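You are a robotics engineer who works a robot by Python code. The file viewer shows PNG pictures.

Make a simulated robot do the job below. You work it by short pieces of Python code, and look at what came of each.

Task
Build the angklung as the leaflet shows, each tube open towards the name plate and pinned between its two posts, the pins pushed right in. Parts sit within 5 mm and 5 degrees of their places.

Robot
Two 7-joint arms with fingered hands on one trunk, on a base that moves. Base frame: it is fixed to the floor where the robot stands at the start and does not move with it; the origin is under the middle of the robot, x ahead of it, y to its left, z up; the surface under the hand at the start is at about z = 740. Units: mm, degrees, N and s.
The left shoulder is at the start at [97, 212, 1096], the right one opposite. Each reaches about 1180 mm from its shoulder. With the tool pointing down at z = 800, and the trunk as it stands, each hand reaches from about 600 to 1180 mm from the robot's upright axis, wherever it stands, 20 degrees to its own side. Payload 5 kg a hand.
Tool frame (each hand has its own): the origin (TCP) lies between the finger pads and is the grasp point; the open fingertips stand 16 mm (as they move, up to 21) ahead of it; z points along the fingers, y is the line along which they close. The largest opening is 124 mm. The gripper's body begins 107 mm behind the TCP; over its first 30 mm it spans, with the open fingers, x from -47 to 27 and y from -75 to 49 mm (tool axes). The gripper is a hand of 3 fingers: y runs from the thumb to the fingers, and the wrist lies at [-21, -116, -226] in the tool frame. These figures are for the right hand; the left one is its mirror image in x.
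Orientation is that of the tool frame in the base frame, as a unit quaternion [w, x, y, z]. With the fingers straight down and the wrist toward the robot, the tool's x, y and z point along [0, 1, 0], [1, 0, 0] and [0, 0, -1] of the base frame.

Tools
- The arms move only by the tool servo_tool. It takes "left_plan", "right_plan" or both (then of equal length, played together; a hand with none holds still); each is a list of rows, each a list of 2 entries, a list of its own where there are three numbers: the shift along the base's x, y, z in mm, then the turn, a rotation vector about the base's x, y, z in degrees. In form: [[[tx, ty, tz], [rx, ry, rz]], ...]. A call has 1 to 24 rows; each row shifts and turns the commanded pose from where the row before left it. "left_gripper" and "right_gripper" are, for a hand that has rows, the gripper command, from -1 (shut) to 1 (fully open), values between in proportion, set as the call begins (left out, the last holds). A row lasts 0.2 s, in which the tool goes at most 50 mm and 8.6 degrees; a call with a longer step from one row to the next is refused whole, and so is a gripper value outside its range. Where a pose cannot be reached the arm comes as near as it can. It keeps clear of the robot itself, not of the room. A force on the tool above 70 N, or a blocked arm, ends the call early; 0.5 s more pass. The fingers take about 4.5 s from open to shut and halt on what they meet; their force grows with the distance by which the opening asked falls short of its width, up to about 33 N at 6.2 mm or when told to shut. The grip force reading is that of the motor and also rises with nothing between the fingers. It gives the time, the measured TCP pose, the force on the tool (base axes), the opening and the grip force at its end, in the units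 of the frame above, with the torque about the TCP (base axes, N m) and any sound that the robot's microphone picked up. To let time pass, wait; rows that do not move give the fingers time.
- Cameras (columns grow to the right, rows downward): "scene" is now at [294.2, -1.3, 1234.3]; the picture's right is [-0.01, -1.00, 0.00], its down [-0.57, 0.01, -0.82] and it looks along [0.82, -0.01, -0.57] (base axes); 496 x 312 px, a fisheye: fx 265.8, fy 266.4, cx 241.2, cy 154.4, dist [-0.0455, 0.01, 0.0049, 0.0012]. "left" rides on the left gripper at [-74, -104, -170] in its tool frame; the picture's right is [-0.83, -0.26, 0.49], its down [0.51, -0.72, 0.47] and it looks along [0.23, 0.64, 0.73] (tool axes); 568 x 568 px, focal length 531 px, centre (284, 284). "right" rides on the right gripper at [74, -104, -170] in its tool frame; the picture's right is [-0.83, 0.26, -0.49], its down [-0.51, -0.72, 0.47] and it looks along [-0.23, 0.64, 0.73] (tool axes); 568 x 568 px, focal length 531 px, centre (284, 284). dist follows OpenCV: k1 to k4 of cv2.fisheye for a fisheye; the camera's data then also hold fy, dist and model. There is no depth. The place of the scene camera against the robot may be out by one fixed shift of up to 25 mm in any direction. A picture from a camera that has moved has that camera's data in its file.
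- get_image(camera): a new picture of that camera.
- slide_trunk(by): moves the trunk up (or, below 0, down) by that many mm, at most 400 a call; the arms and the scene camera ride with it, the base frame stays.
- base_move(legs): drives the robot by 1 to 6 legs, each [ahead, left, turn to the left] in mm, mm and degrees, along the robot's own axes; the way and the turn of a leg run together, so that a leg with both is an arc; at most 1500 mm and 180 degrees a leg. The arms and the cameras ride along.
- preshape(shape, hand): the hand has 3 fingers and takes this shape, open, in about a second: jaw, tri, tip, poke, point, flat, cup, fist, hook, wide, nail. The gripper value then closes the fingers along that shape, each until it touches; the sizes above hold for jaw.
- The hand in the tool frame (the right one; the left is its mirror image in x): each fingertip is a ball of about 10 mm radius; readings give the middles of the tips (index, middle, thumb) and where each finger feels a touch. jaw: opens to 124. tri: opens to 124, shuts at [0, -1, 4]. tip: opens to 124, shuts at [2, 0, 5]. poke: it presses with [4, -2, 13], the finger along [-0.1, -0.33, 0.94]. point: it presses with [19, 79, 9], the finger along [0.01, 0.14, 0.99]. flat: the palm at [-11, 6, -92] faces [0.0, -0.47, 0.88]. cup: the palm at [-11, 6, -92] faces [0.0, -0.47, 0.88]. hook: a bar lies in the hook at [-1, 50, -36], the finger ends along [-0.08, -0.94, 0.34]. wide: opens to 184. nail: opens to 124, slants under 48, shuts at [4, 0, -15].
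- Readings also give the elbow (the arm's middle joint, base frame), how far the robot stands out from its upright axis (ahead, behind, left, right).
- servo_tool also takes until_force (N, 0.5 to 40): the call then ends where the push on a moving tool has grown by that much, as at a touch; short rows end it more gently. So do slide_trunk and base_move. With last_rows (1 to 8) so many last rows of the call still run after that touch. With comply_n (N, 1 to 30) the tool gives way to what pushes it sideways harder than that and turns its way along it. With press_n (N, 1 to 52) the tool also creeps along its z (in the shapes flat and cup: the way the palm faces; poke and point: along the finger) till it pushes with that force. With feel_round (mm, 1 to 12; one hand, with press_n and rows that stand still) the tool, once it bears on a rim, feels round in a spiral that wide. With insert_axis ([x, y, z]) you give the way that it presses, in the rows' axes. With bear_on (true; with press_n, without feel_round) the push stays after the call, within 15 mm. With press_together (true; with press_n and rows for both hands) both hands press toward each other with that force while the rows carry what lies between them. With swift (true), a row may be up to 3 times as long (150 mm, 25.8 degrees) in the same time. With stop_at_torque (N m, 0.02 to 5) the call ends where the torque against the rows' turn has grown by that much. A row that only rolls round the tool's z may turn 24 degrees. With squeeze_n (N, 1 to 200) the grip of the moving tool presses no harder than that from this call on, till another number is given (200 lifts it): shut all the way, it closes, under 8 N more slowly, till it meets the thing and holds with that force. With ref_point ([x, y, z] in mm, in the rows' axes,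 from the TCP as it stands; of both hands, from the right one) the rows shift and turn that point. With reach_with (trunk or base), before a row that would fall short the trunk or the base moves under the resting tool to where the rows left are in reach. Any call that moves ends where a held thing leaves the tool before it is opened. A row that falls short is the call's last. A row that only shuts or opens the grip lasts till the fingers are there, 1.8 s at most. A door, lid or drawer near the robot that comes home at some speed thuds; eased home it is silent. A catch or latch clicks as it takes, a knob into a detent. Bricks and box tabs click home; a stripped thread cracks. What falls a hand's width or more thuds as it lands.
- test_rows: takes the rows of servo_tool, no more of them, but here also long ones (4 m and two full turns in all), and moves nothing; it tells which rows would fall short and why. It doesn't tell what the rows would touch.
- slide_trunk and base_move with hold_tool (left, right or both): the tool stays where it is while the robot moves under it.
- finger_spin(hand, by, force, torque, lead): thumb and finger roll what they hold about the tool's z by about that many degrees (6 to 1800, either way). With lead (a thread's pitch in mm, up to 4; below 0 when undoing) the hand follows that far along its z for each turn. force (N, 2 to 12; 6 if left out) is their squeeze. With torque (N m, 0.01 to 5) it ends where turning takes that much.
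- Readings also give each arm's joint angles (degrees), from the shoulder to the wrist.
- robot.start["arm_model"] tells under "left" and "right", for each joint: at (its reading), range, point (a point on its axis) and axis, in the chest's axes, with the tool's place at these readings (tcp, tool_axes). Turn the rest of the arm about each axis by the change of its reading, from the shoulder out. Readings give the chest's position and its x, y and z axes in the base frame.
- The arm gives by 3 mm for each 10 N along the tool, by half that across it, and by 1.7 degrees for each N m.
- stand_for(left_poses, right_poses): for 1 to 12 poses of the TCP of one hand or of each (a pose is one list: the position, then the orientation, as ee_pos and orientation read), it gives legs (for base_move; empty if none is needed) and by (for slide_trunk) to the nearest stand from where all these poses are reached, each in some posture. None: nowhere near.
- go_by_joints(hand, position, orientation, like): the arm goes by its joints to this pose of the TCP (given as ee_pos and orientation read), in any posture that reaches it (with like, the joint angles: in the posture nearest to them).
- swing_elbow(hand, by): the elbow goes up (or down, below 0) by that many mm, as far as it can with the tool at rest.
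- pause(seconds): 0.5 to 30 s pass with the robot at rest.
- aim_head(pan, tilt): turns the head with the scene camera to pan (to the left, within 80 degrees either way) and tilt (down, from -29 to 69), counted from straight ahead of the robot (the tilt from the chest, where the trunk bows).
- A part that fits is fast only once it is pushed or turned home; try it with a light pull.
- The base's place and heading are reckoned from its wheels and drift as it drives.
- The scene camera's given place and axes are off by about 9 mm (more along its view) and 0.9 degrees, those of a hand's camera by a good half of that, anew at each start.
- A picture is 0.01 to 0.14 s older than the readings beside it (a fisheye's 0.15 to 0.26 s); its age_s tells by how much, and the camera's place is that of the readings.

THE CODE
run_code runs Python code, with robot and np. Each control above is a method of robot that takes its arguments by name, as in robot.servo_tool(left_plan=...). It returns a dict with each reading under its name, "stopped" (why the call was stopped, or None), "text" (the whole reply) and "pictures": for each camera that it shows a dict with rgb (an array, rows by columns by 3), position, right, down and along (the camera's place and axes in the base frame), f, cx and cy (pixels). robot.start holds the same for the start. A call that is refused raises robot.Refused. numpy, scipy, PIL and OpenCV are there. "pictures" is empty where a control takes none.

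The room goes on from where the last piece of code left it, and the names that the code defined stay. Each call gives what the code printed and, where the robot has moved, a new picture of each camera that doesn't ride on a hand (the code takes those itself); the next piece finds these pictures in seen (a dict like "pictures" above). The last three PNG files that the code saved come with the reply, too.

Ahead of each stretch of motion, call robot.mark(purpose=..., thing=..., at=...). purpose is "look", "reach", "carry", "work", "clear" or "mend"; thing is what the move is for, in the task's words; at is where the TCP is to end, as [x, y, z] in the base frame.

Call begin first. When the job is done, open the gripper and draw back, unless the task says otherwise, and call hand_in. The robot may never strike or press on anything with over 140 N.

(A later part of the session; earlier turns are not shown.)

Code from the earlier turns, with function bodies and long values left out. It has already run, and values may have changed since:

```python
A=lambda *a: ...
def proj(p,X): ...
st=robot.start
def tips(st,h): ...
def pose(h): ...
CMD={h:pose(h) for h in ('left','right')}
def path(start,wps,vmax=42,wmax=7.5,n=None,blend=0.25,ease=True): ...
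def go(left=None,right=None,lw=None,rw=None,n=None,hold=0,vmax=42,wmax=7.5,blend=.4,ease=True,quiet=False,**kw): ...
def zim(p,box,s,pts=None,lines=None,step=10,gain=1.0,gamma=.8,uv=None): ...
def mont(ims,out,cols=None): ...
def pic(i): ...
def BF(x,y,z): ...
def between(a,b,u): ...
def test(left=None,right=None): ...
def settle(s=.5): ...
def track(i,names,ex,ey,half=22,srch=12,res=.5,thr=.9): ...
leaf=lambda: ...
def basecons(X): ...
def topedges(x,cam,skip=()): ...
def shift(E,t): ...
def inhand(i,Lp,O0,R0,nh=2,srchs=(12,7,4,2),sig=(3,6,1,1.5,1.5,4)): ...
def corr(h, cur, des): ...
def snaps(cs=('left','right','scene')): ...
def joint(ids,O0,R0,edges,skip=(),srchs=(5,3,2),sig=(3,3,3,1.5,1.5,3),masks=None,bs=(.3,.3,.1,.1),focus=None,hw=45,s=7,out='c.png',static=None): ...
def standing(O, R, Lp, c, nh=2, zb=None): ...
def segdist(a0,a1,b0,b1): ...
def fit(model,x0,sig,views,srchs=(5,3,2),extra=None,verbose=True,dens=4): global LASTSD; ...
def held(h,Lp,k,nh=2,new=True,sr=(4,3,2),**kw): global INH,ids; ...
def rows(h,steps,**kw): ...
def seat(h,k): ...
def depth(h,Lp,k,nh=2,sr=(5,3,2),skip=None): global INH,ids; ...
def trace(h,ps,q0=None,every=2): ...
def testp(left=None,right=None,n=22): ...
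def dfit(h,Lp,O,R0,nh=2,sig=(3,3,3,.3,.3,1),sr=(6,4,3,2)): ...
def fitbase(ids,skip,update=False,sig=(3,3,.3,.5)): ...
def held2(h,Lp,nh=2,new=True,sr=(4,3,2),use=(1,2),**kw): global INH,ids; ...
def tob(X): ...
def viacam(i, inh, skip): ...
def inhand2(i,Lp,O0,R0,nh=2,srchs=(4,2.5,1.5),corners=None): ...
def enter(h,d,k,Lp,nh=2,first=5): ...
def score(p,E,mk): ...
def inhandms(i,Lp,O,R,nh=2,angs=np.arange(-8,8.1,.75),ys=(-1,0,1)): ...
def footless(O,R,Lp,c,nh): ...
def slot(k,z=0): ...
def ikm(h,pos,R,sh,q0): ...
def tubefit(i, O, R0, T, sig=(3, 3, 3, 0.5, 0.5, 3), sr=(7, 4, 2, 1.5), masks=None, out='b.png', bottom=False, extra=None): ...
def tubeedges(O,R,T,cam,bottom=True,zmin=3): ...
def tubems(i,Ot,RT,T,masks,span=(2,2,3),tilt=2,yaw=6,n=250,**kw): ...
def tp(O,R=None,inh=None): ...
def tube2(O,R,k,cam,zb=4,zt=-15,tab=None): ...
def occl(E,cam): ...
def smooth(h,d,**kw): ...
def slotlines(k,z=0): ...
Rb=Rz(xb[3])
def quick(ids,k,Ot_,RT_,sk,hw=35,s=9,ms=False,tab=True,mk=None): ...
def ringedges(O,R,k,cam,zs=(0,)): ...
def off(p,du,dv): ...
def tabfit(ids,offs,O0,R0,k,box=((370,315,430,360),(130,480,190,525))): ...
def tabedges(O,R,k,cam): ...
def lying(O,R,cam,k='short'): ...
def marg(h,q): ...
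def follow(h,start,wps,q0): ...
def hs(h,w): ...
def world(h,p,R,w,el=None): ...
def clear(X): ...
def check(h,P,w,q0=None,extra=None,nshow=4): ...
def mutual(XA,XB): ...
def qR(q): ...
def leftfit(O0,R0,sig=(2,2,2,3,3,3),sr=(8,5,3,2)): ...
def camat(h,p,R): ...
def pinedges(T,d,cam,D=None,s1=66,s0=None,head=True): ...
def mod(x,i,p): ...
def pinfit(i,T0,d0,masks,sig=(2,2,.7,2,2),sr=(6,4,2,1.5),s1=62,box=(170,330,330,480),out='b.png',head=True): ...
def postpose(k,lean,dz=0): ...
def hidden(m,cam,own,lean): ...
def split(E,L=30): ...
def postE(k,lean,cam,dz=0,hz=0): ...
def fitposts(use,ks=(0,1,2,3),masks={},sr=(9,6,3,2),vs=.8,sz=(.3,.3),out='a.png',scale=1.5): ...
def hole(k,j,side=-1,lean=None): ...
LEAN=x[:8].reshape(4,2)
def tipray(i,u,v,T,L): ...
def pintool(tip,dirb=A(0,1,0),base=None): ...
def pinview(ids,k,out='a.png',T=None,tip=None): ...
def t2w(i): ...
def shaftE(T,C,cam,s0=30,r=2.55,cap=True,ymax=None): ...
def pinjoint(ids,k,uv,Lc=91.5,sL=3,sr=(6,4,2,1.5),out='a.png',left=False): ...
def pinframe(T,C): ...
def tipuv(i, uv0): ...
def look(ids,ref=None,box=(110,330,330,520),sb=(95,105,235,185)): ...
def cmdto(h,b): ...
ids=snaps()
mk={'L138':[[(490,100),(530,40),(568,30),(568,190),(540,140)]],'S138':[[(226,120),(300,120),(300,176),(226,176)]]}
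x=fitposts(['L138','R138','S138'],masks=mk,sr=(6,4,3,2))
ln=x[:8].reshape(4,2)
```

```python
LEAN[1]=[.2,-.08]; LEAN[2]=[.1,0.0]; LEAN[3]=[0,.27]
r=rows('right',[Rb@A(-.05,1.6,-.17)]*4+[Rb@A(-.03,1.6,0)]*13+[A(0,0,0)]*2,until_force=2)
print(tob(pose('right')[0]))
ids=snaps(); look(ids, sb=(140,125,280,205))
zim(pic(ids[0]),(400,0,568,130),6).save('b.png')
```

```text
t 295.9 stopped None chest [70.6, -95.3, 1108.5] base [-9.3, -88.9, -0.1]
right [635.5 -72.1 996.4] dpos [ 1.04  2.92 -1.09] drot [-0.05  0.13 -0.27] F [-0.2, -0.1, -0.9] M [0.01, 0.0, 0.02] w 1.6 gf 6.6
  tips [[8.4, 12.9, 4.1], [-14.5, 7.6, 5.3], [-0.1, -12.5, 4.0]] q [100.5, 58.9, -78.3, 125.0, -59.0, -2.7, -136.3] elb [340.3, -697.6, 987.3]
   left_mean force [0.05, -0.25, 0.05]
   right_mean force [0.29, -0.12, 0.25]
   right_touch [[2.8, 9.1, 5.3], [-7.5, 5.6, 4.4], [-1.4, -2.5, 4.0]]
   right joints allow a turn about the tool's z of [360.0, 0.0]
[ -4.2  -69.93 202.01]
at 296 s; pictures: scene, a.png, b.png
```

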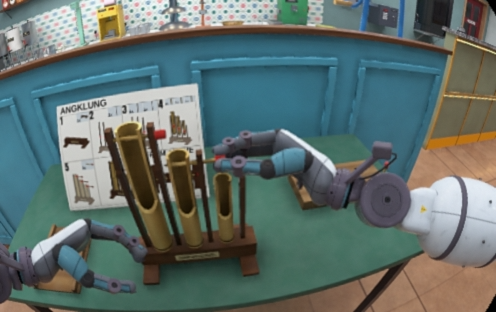

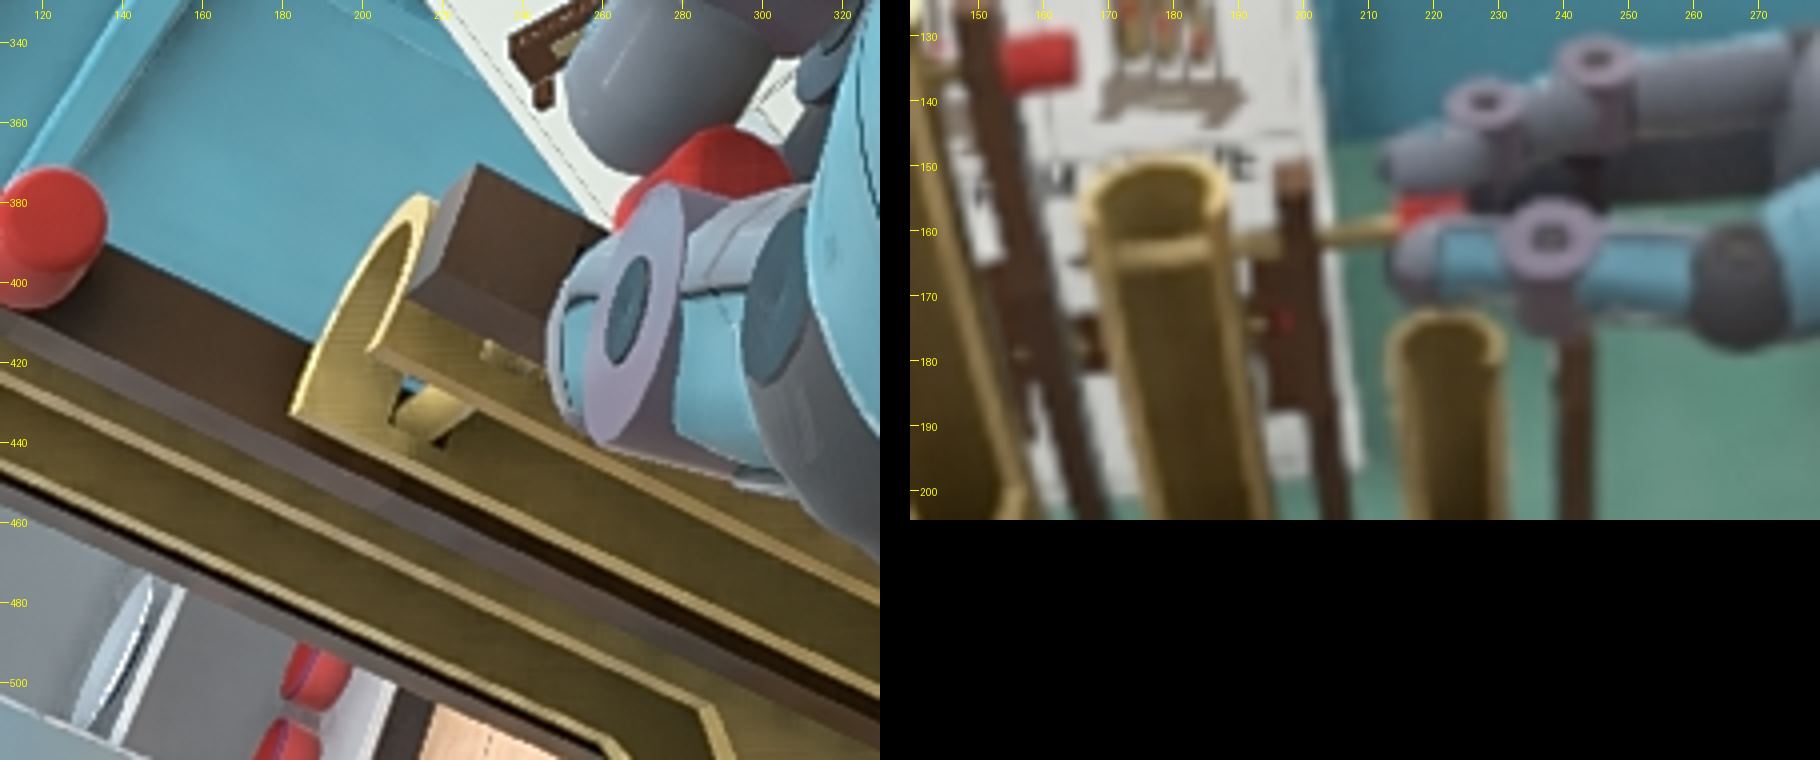

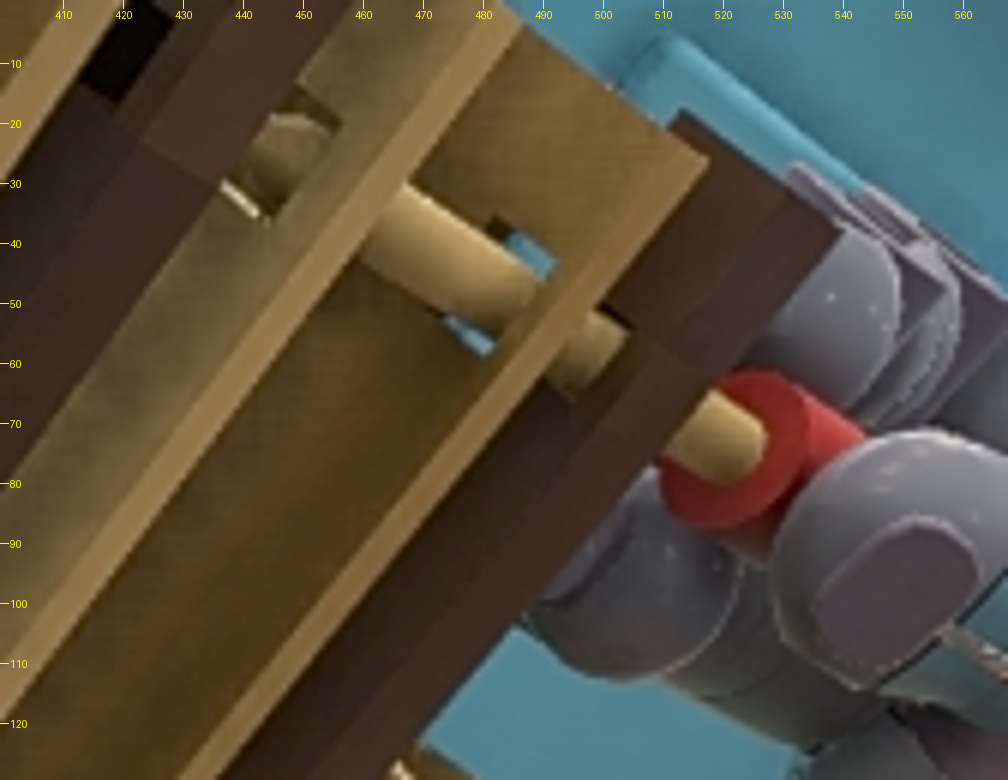

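```python
r=rows('right',[Rb@A(.2,1.5,.15)]*3+[Rb@A(0,1.5,0)]*8+[A(0,0,0)]*2,until_force=2)
print(tob(pose('right')[0]))
ids=snaps(); look(ids, sb=(120,115,260,195))
zim(pic(ids[0]),(380,0,568,130),6).save('b.png')
```

```text
t 298.8 stopped None chest [70.5, -95.4, 1108.5] base [-9.3, -88.9, -0.1]
right [633.2 -55.7 996.5] dpos [ 0.89  2.95 -1.44] drot [-0.05  0.13 -0.27] F [-0.4, -0.6, 0.5] M [0.01, 0.0, 0.0] w 0.5 gf 5.3
  tips [[8.7, 13.9, 5.0], [-16.3, 7.3, 4.7], [-0.1, -12.5, 4.0]] q [106.0, 57.3, -84.9, 125.1, -56.6, -6.4, -137.6] elb [359.3, -689.3, 1007.0]
   left_mean force [0.04, -0.05, 0.35]
   right_mean force [-0.47, 0.23, 0.22]
   right_touch [[2.5, 10.0, 4.9], [-8.4, 5.8, 5.6], [-1.5, -2.8, 4.1]]
   right joints allow a turn about the tool's z of [360.0, 0.0]
[ -3.75 -53.37 202.11]
at 299 s; pictures: scene, a.png, b.png
```

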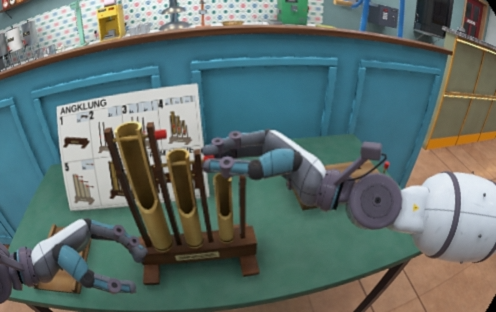

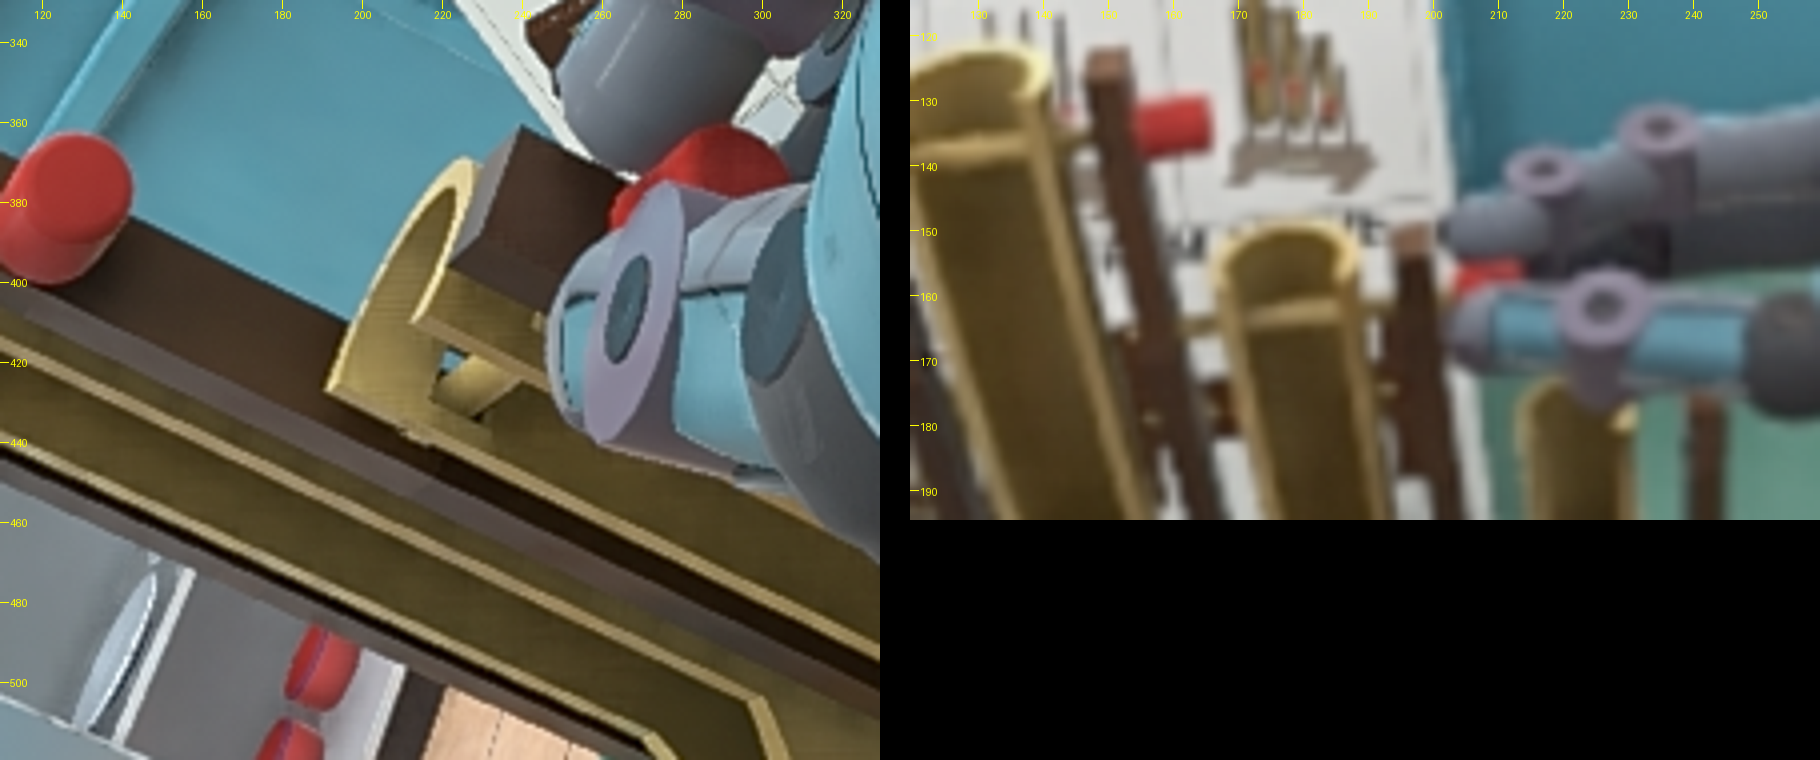

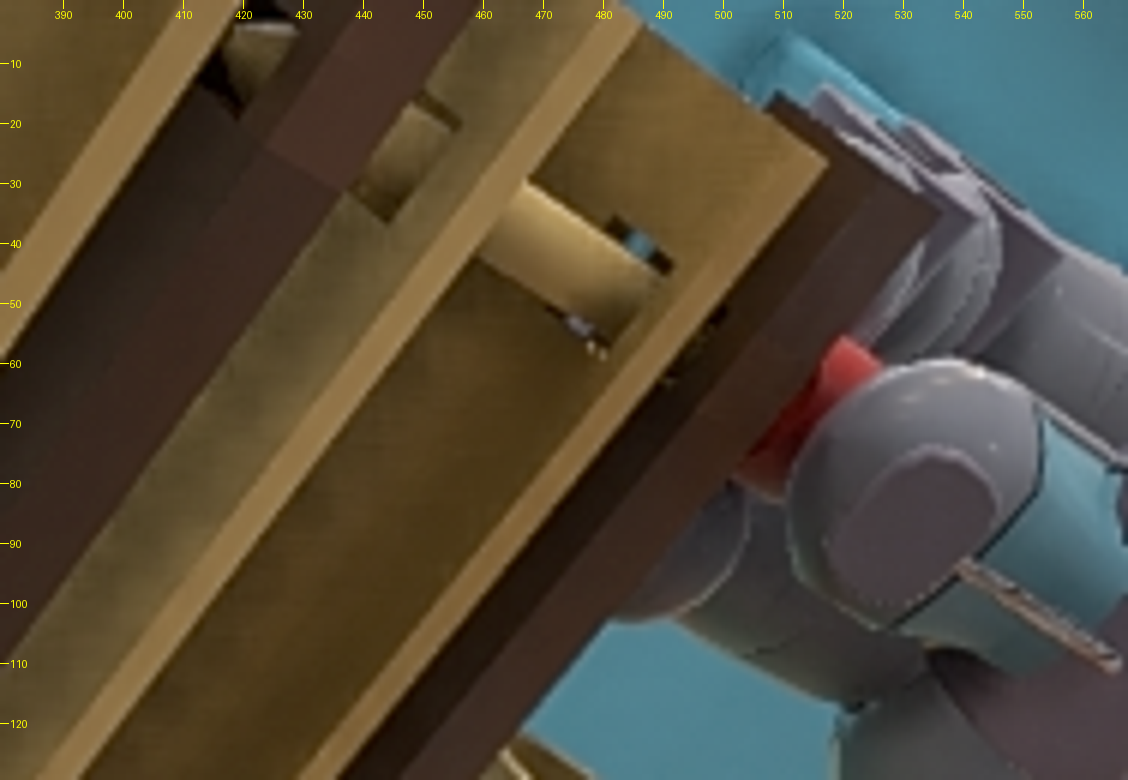

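```python
r=go(right=[(CMD['right'][0]+Rb@A(0,-1.5,0),CMD['right'][1])],rw=26,n=2,hold=4)
print(st.get('right_touch'))
ids=snaps(); look(ids, sb=(120,115,260,195))
zim(pic(ids[0]),(380,0,568,130),6).save('b.png')
```

```text
t 301.2 stopped None chest [70.6, -95.4, 1108.5] base [-9.3, -88.9, -0.1]
right [633.6 -56.7 995.5] dpos [ 1.04  3.43 -2.44] drot [-0.16  0.01 -0.27] F [0.0, 0.5, -0.1] M [-0.01, 0.06, 0.03] w 24.2 gf 0.1
  tips [[8.1, 23.2, 5.3], [-15.8, 22.6, 5.6], [-0.4, -23.6, 4.1]] q [105.6, 57.6, -84.3, 125.1, -56.9, -6.1, -137.4] elb [355.7, -692.2, 1002.2]
   left_mean force [0.17, 0.03, 0.17]
   right_mean force [-0.03, -0.13, 0.05]
   right joints allow a turn about the tool's z of [360.0, 0.0]
None
at 301 s; pictures: scene, a.png, b.png
```

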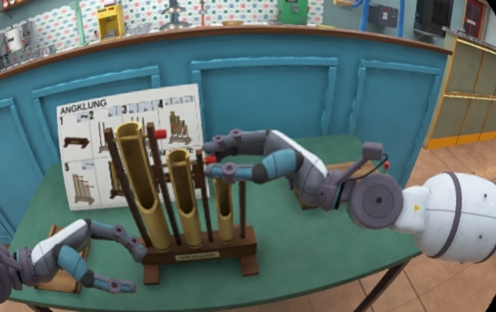

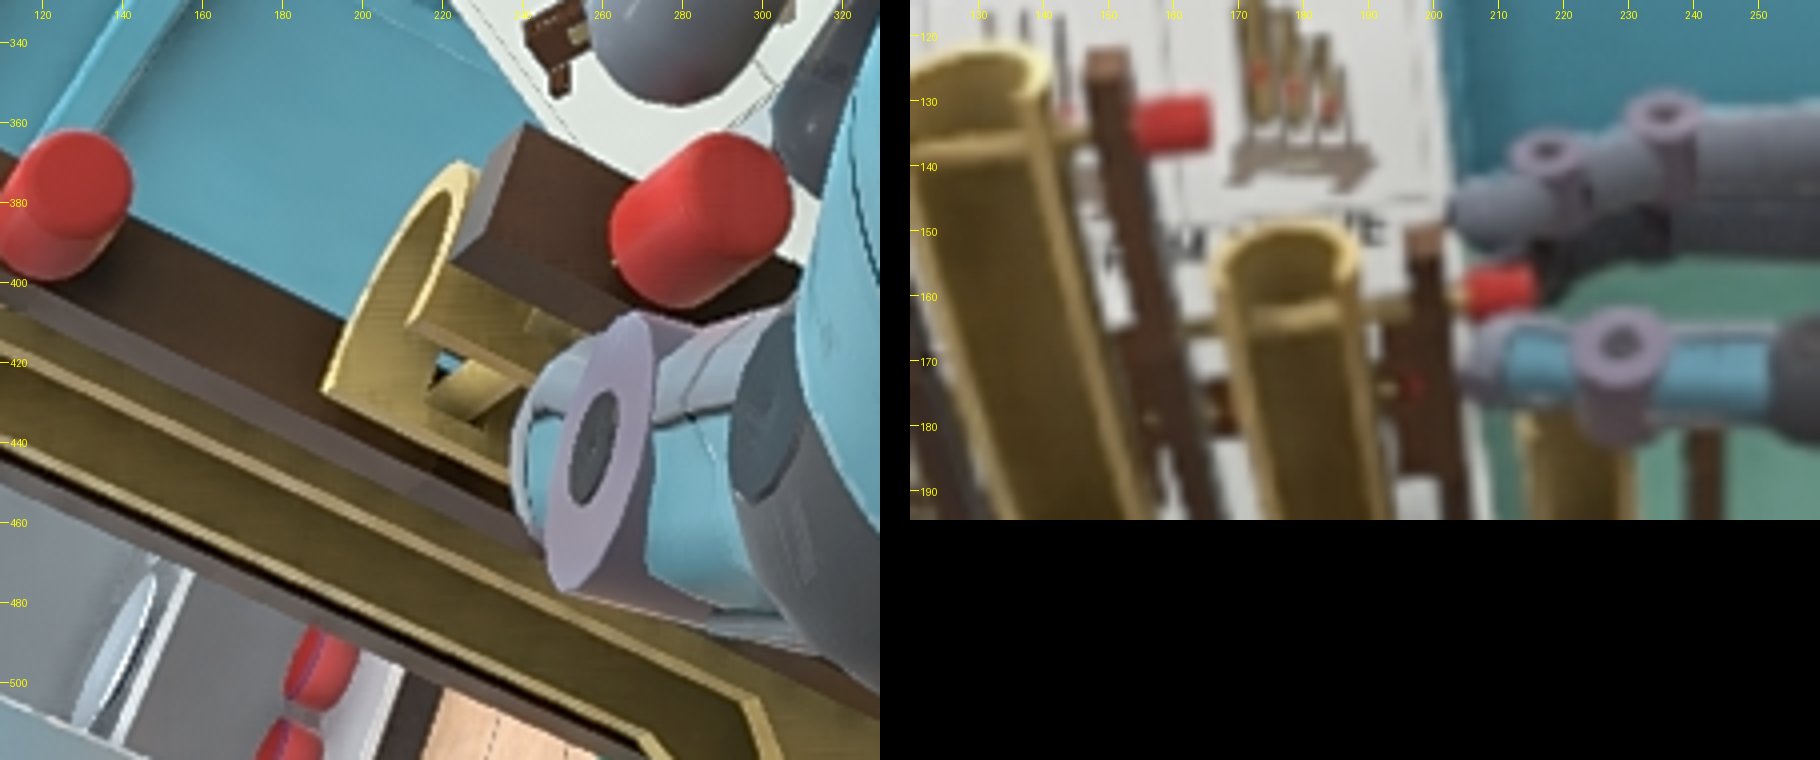

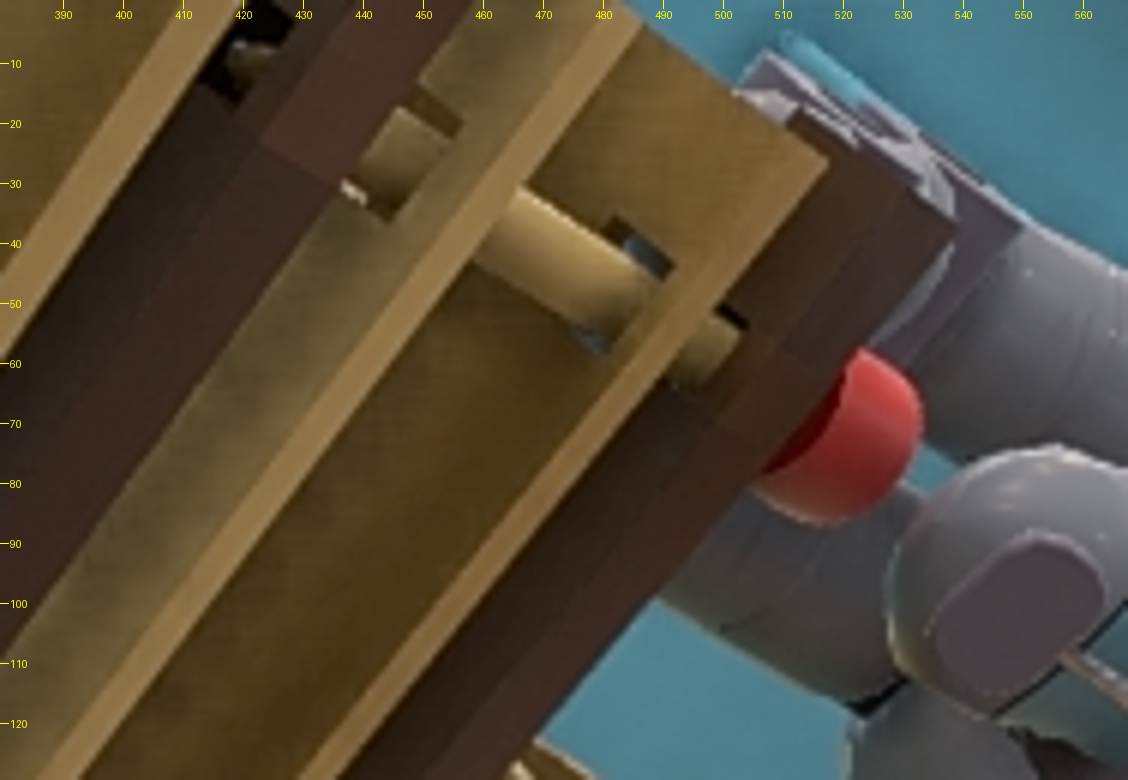

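```python
S=pic(ids[2]); Rr=pic(ids[1])
for y in (-38,-43,-53,-58): print(y,proj(S,BF(0,y,200)),proj(Rr,BF(0,y,200)))
for y in (28,27,13,12,11): print(y,proj(S,BF(0,y,255)),proj(Rr,BF(0,y,255)))
mont([zim(pic(i),(98,115,172,150),12) for i in ('S137','S138','S139','S141')],'a.png',2)
zim(Rr,(60,340,200,460),8).save('b.png')
```

```text
-38 [202.15 160.64] [275.97 393.83]
-43 [205.34 160.31] [281.33 389.99]
-53 [211.72 159.64] [292.6  381.91]
-58 [214.91 159.31] [298.54 377.66]
28 [154.21 134.58] [122.73 388.26]
27 [154.86 134.5 ] [123.21 387.6 ]
13 [164.13 133.45] [130.24 377.84]
12 [164.79 133.37] [130.76 377.11]
11 [165.46 133.3 ] [131.29 376.38]
at 301 s; pictures: a.png, b.png
```

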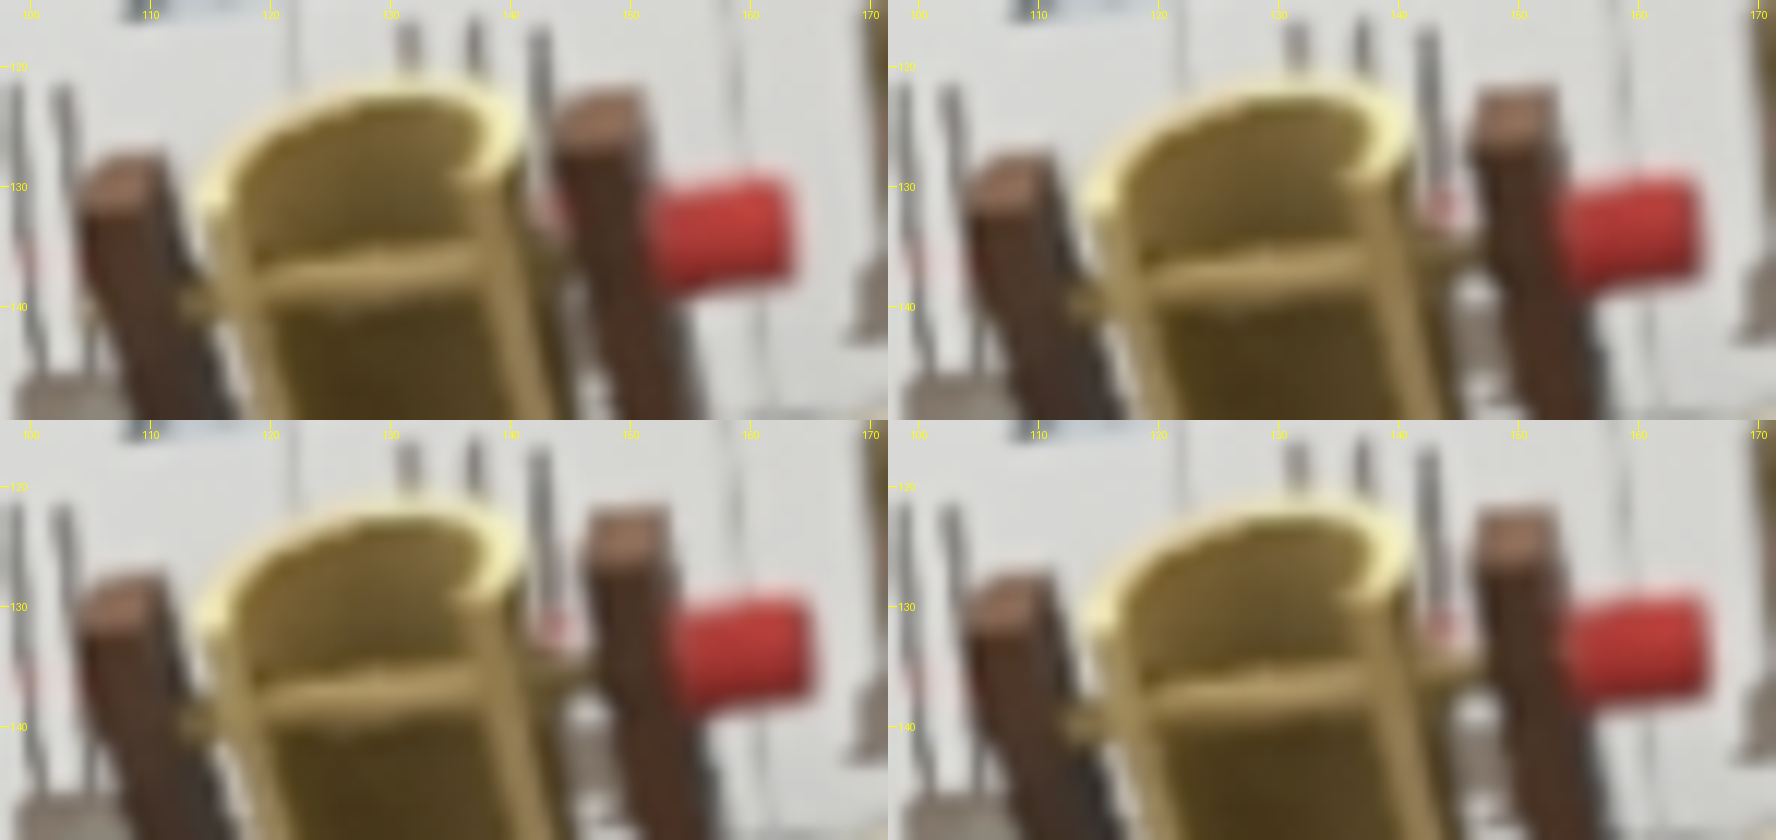

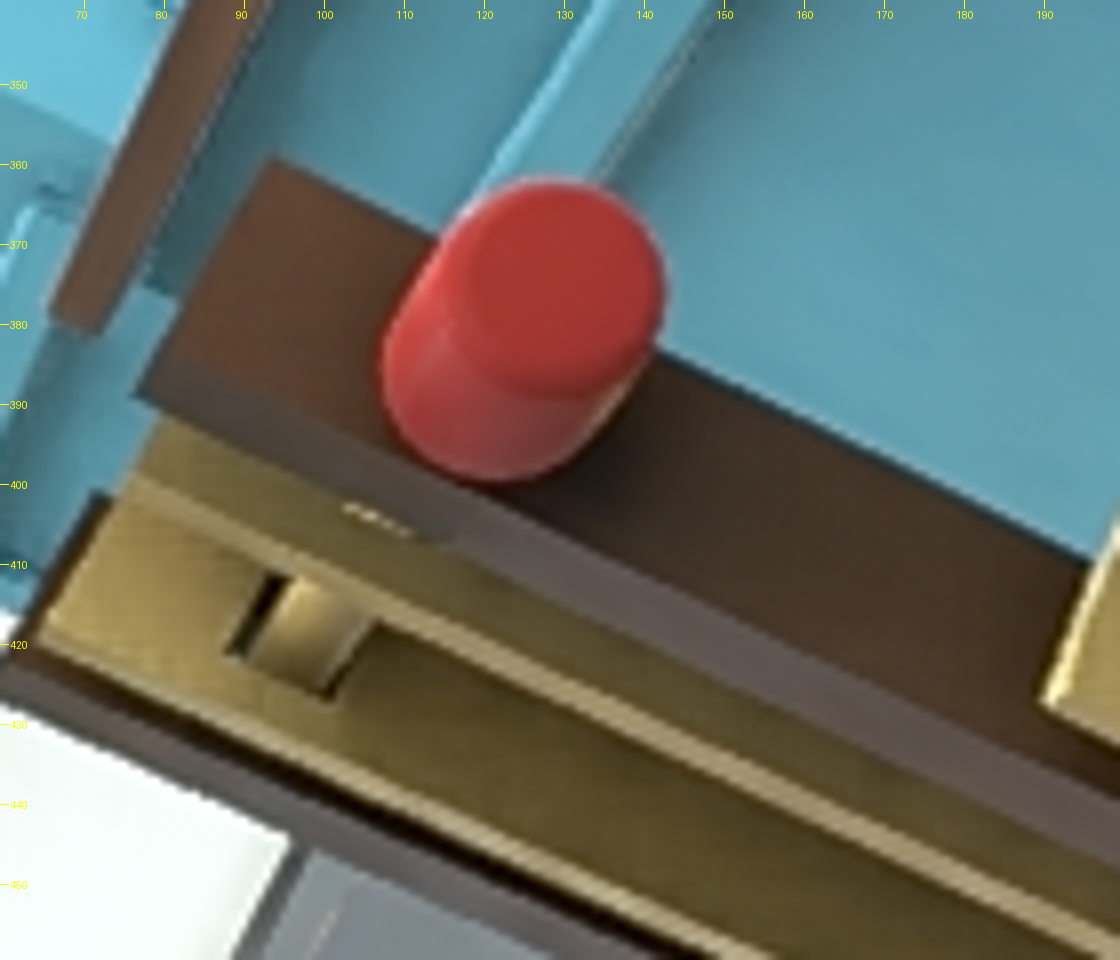

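```python
def redblob(i,box):
    a=pic(i)['rgb'].astype(float)[box[1]:box[3],box[0]:box[2]]; w=np.clip((a[...,0]-1.3*a[...,1]-25)/50,0,1)
    vv,uu=np.mgrid[box[1]:box[3],box[0]:box[2]]; return (A((w*uu).sum(),(w*vv).sum())/w.sum()).round(2),w.sum().round(1)
for i in ('S136','S137','S138','S139','S140','S141'): print(i,redblob(i,(150,126,168,143)))
Rc=CMD['right'][1]
W=[(cmdto('right',(-3,-79,202)),Rc),(cmdto('right',(22.5,-79,202)),Rc),(cmdto('right',(22.5,-76,202)),Rc)]
check('right',path(CMD['right'],W,10,7.5,None,.3,True),26)
robot.mark(purpose='work',thing='second pin',at=BF(22.5,-65,202).round(0).tolist())
r=go(right=W,vmax=10,blend=.3,hold=2)
print(st.get('right_touch'),tob(pose('right')[0]),[tob(t) for t in tips('right')])
ids=snaps(); look(ids, box=(150,320,370,510), sb=(120,115,260,195))
zim(pic(ids[0]),(380,0,568,130),6).save('b.png')
```

```text
S136 (array([157.53, 134.  ]), np.float64(80.3))
S137 (array([157.56, 133.99]), np.float64(80.9))
S138 (array([159.06, 133.78]), np.float64(78.2))
S139 (array([159.09, 133.83]), np.float64(78.5))
S140 (array([159.76, 133.78]), np.float64(80.2))
S141 (array([159.8, 133.6]), np.float64(80.1))
right err 0 margin 19.0 [  95.   57.  -70.  121.  -59.    3. -137.] [('p3', (11, 5, 0)), ('t-66', (18, 5, 0)), ('p4', (22, 6, 2)), ('t0', (30, 5, 0))]
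t 303.3 stopped None chest [70.6, -95.4, 1108.5] base [-9.3, -88.9, -0.1]
right [664.4 -74.8 996.9] dpos [ 2.6   2.28 -1.93] drot [-0.04  0.02 -0.38] F [-0.7, 0.2, 0.0] M [0.02, -0.01, 0.02] w 24.2 gf 0.1
  tips [[8.1, 23.2, 5.3], [-15.8, 22.6, 5.6], [-0.4, -23.6, 4.1]] q [96.1, 56.2, -71.5, 120.6, -60.6, 2.1, -135.5] elb [348.7, -686.3, 959.5]
   left_mean force [-0.15, 0.05, 0.21]
   right_mean force [0.14, 0.06, -0.09]
   right joints allow a turn about the tool's z of [360.0, -30.0]
Traceback (most recent call last):
  File "code187", line 10, in <module>
    print(st.get('right_touch'),tob(pose('right')[0]),[tob(t) for t in tips('right')])
                                                                       ~~~~^^^^^^^^^
TypeError: tips() missing 1 required positional argument: 'h'
at 303 s; pictures: scene
```

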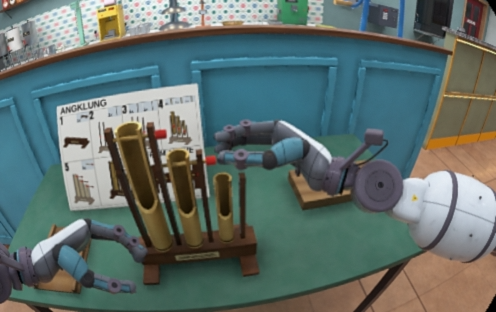

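```python
print(st.get('right_touch'),tob(pose('right')[0]),[tob(t) for t in tips(st,'right')])
ids=snaps(); look(ids, box=(150,320,370,510), sb=(120,115,260,195))
zim(pic(ids[0]),(380,0,568,130),6).save('b.png')
print(redblob(ids[2],(150,126,168,143)),redblob(ids[2],(200,150,222,168)),redblob('S141',(200,150,222,168)))
```

```text
None [ 23.85 -77.39 202.51] [array([ 47.04, -72.23, 210.7 ]), array([ 46.42, -71.37, 186.82]), array([  0.24, -73.34, 202.23])]
(array([159.89, 133.59]), np.float64(79.3)) (array([210.25, 159.77]), np.float64(68.4)) (array([210.25, 159.09]), np.float64(60.0))
at 303 s; pictures: a.png, b.png
```

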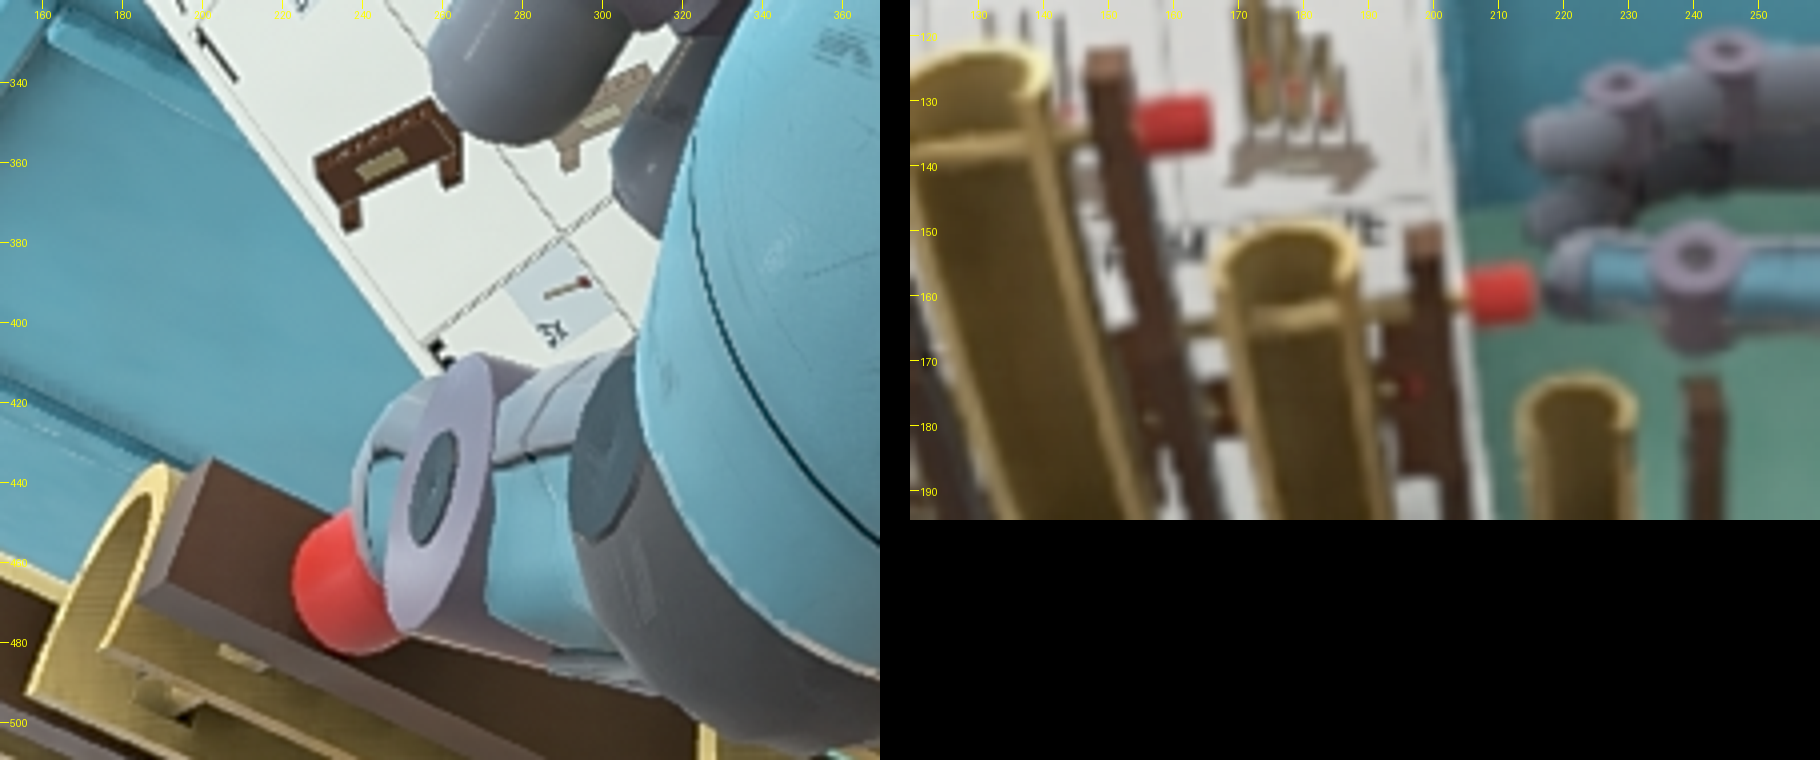

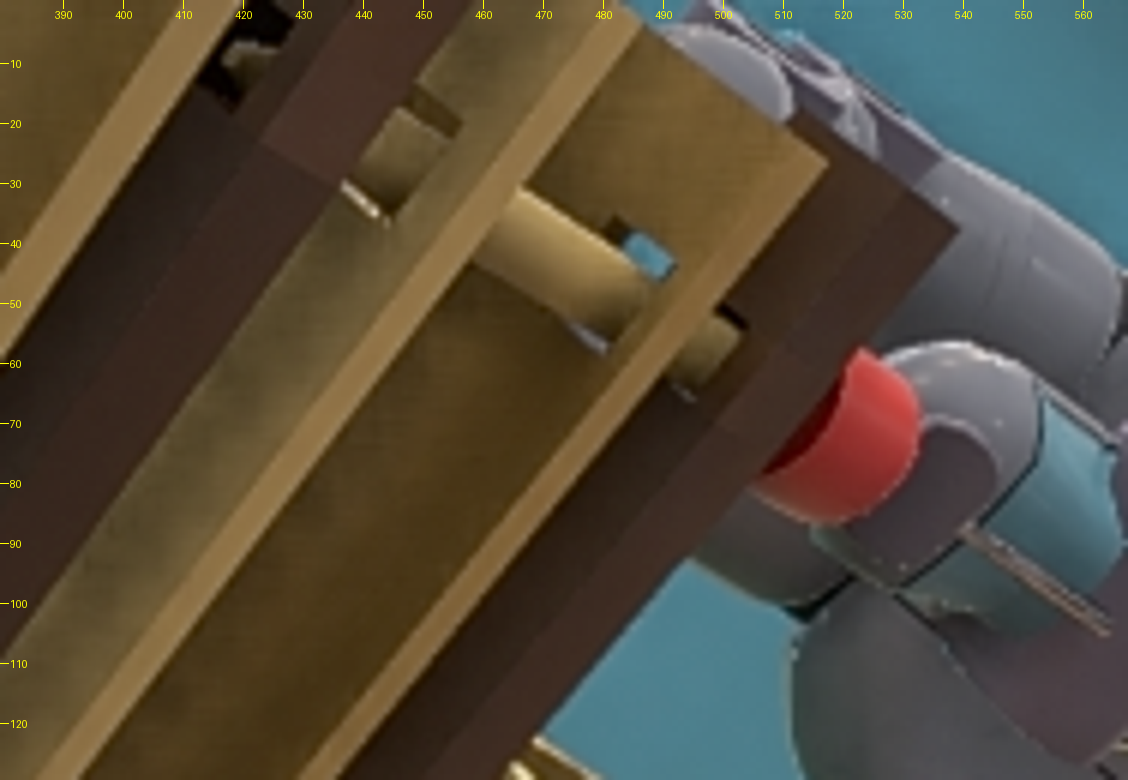

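```python
r=rows('right',[Rb@A(-.6,.8,-.4)]*2+[Rb@A(0,1.1,0)]*8+[A(0,0,0)]*3,until_force=2)
print(st.get('right_touch'),tob(pose('right')[0]))
ids=snaps(); look(ids, box=(150,320,370,510), sb=(120,115,260,195))
zim(pic(ids[0]),(380,0,568,130),6).save('b.png')
print(redblob(ids[2],(150,126,168,143)),redblob(ids[2],(198,150,222,168)))
```

```text
t 306.1 stopped None chest [70.6, -95.5, 1108.5] base [-9.3, -88.9, -0.1]
right [662.3 -64.4 995.6] dpos [ 3.41  2.63 -2.43] drot [-0.04  0.02 -0.38] F [1.5, -1.8, -1.1] M [-0.02, 0.01, 0.05] w 25.3 gf 0.0
  tips [[8.1, 23.2, 5.3], [-15.8, 22.6, 5.6], [-0.4, -23.6, 4.1]] q [99.5, 56.0, -75.9, 121.2, -60.7, -0.5, -134.7] elb [354.4, -685.3, 972.7]
   left_mean force [-0.16, 0.19, -0.24]
   right_mean force [0.31, -1.6, -0.32]
   right_touch [None, None, [1.0, -27.6, 16.1]]
   right joints allow a turn about the tool's z of [360.0, -30.0]
[None, None, [1.0, -27.6, 16.1]] [ 23.5  -66.79 201.21]
(array([159.13, 133.67]), np.float64(77.8)) (array([204.81, 159.82]), np.float64(70.6))
at 306 s; pictures: scene, a.png, b.png
```

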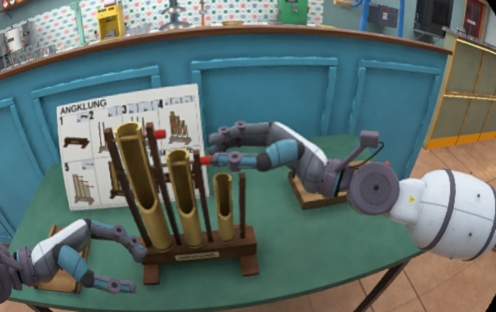

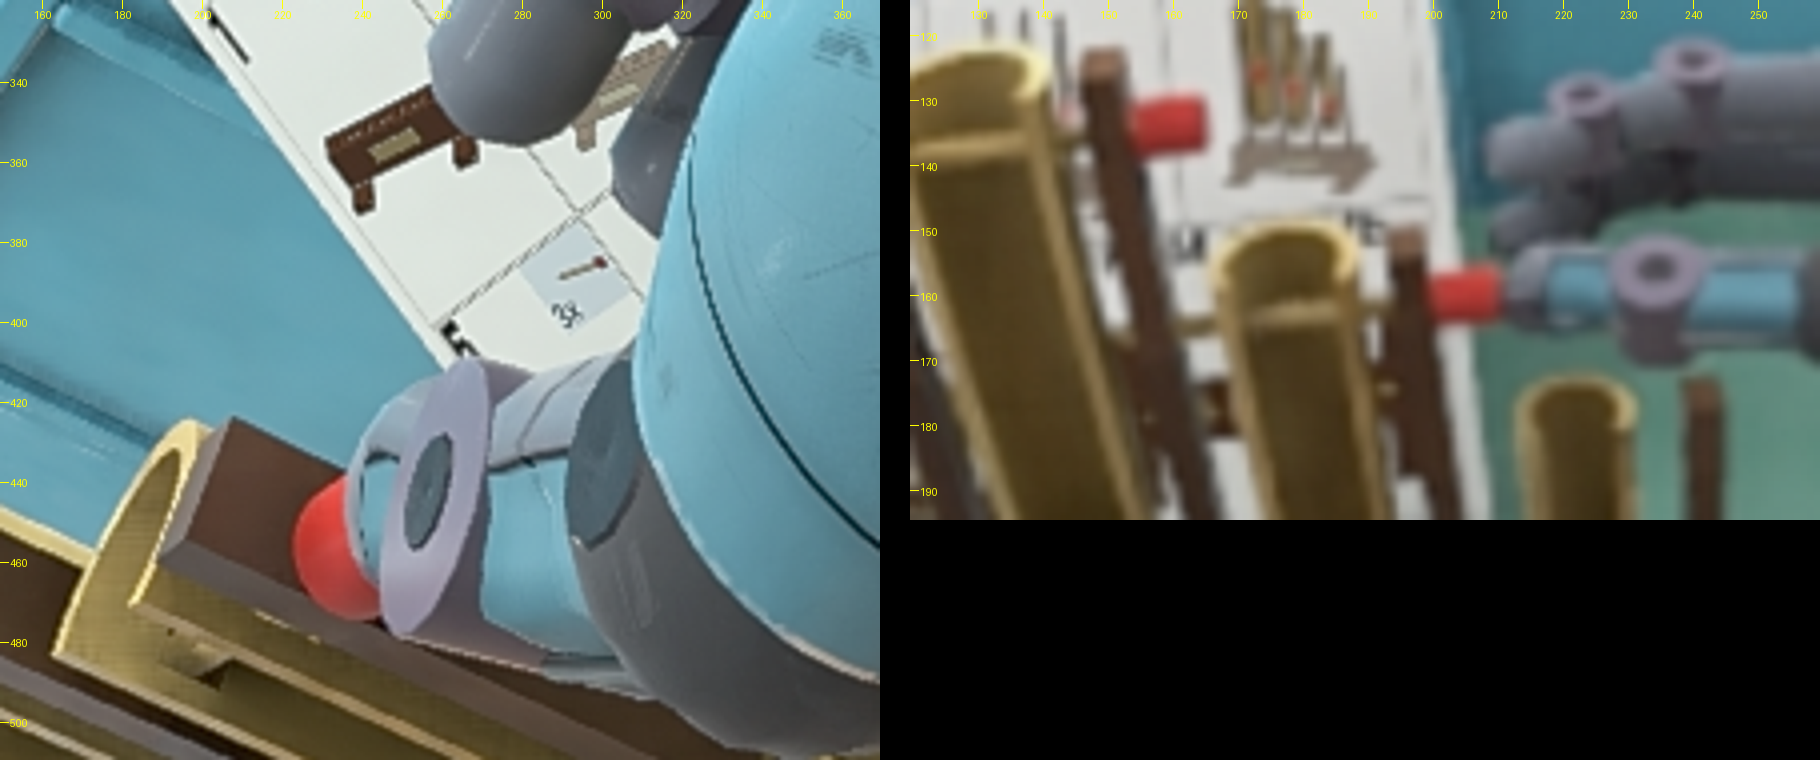

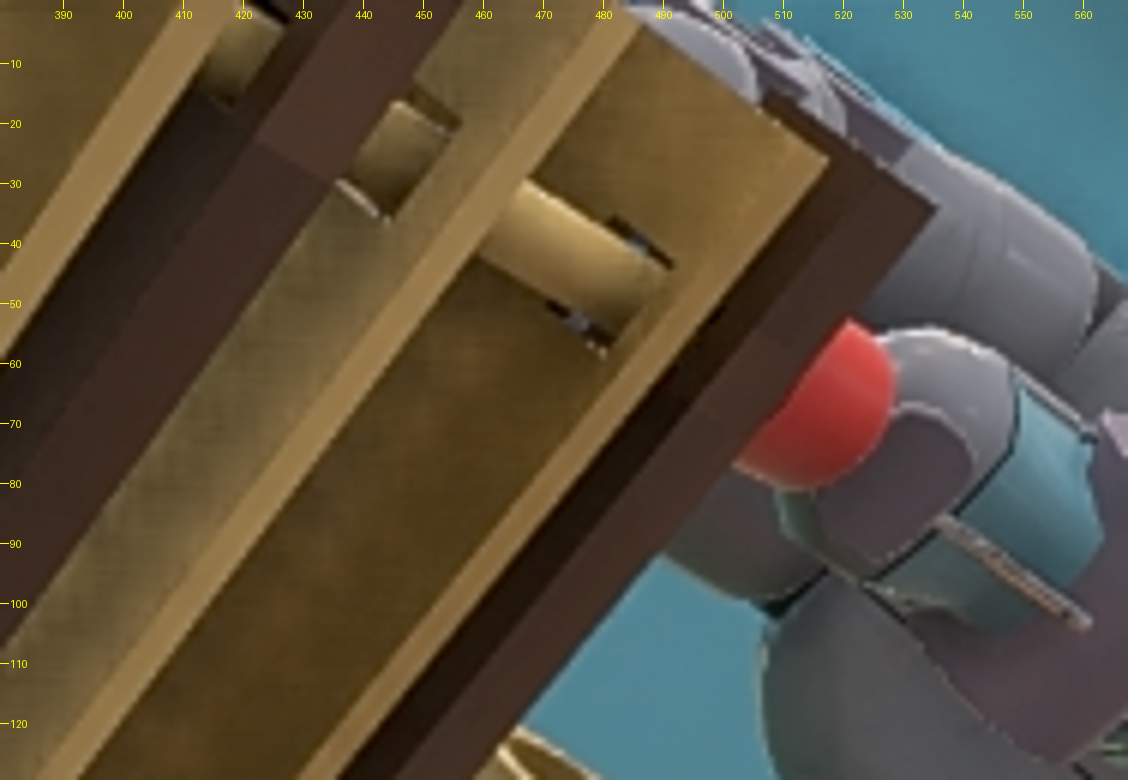

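```python
robot.mark(purpose='clear',thing='second pin',at=BF(23,-84,201).round(0).tolist())
r=rows('right',[Rb@A(0,-1,0)]*5+[Rb@A(0,-2,0),Rb@A(0,-4,0),Rb@A(0,-6,0)]+[A(0,0,0)]*1)
print(st.get('right_touch'),tob(pose('right')[0]))
ids=snaps(); look(ids, box=(60,380,280,568), sb=(95,115,235,195))
zim(pic(ids[0]),(380,0,568,130),6).save('b.png')
print(redblob(ids[2],(150,126,168,143)),redblob(ids[2],(198,150,222,168)))
```

```text
t 308.2 stopped None chest [70.6, -95.3, 1108.5] base [-9.3, -88.9, -0.1]
right [664.9 -80.5 996.5] dpos [ 3.19  3.29 -1.53] drot [-0.11  0.18 -0.2 ] F [0.0, 0.3, 0.3] M [0.01, -0.02, -0.01] w 25.3 gf 0.0
  tips [[8.1, 23.2, 5.3], [-15.8, 22.6, 5.6], [-0.4, -23.6, 4.1]] q [93.7, 56.7, -68.7, 120.8, -60.9, 3.5, -135.8] elb [338.1, -691.2, 955.0]
   right joints allow a turn about the tool's z of [360.0, -30.0]
None [ 23.39 -83.09 202.11]
(array([159.68, 133.61]), np.float64(77.8)) (array([205.45, 160.02]), np.float64(71.7))
at 308 s; pictures: scene, a.png, b.png
```

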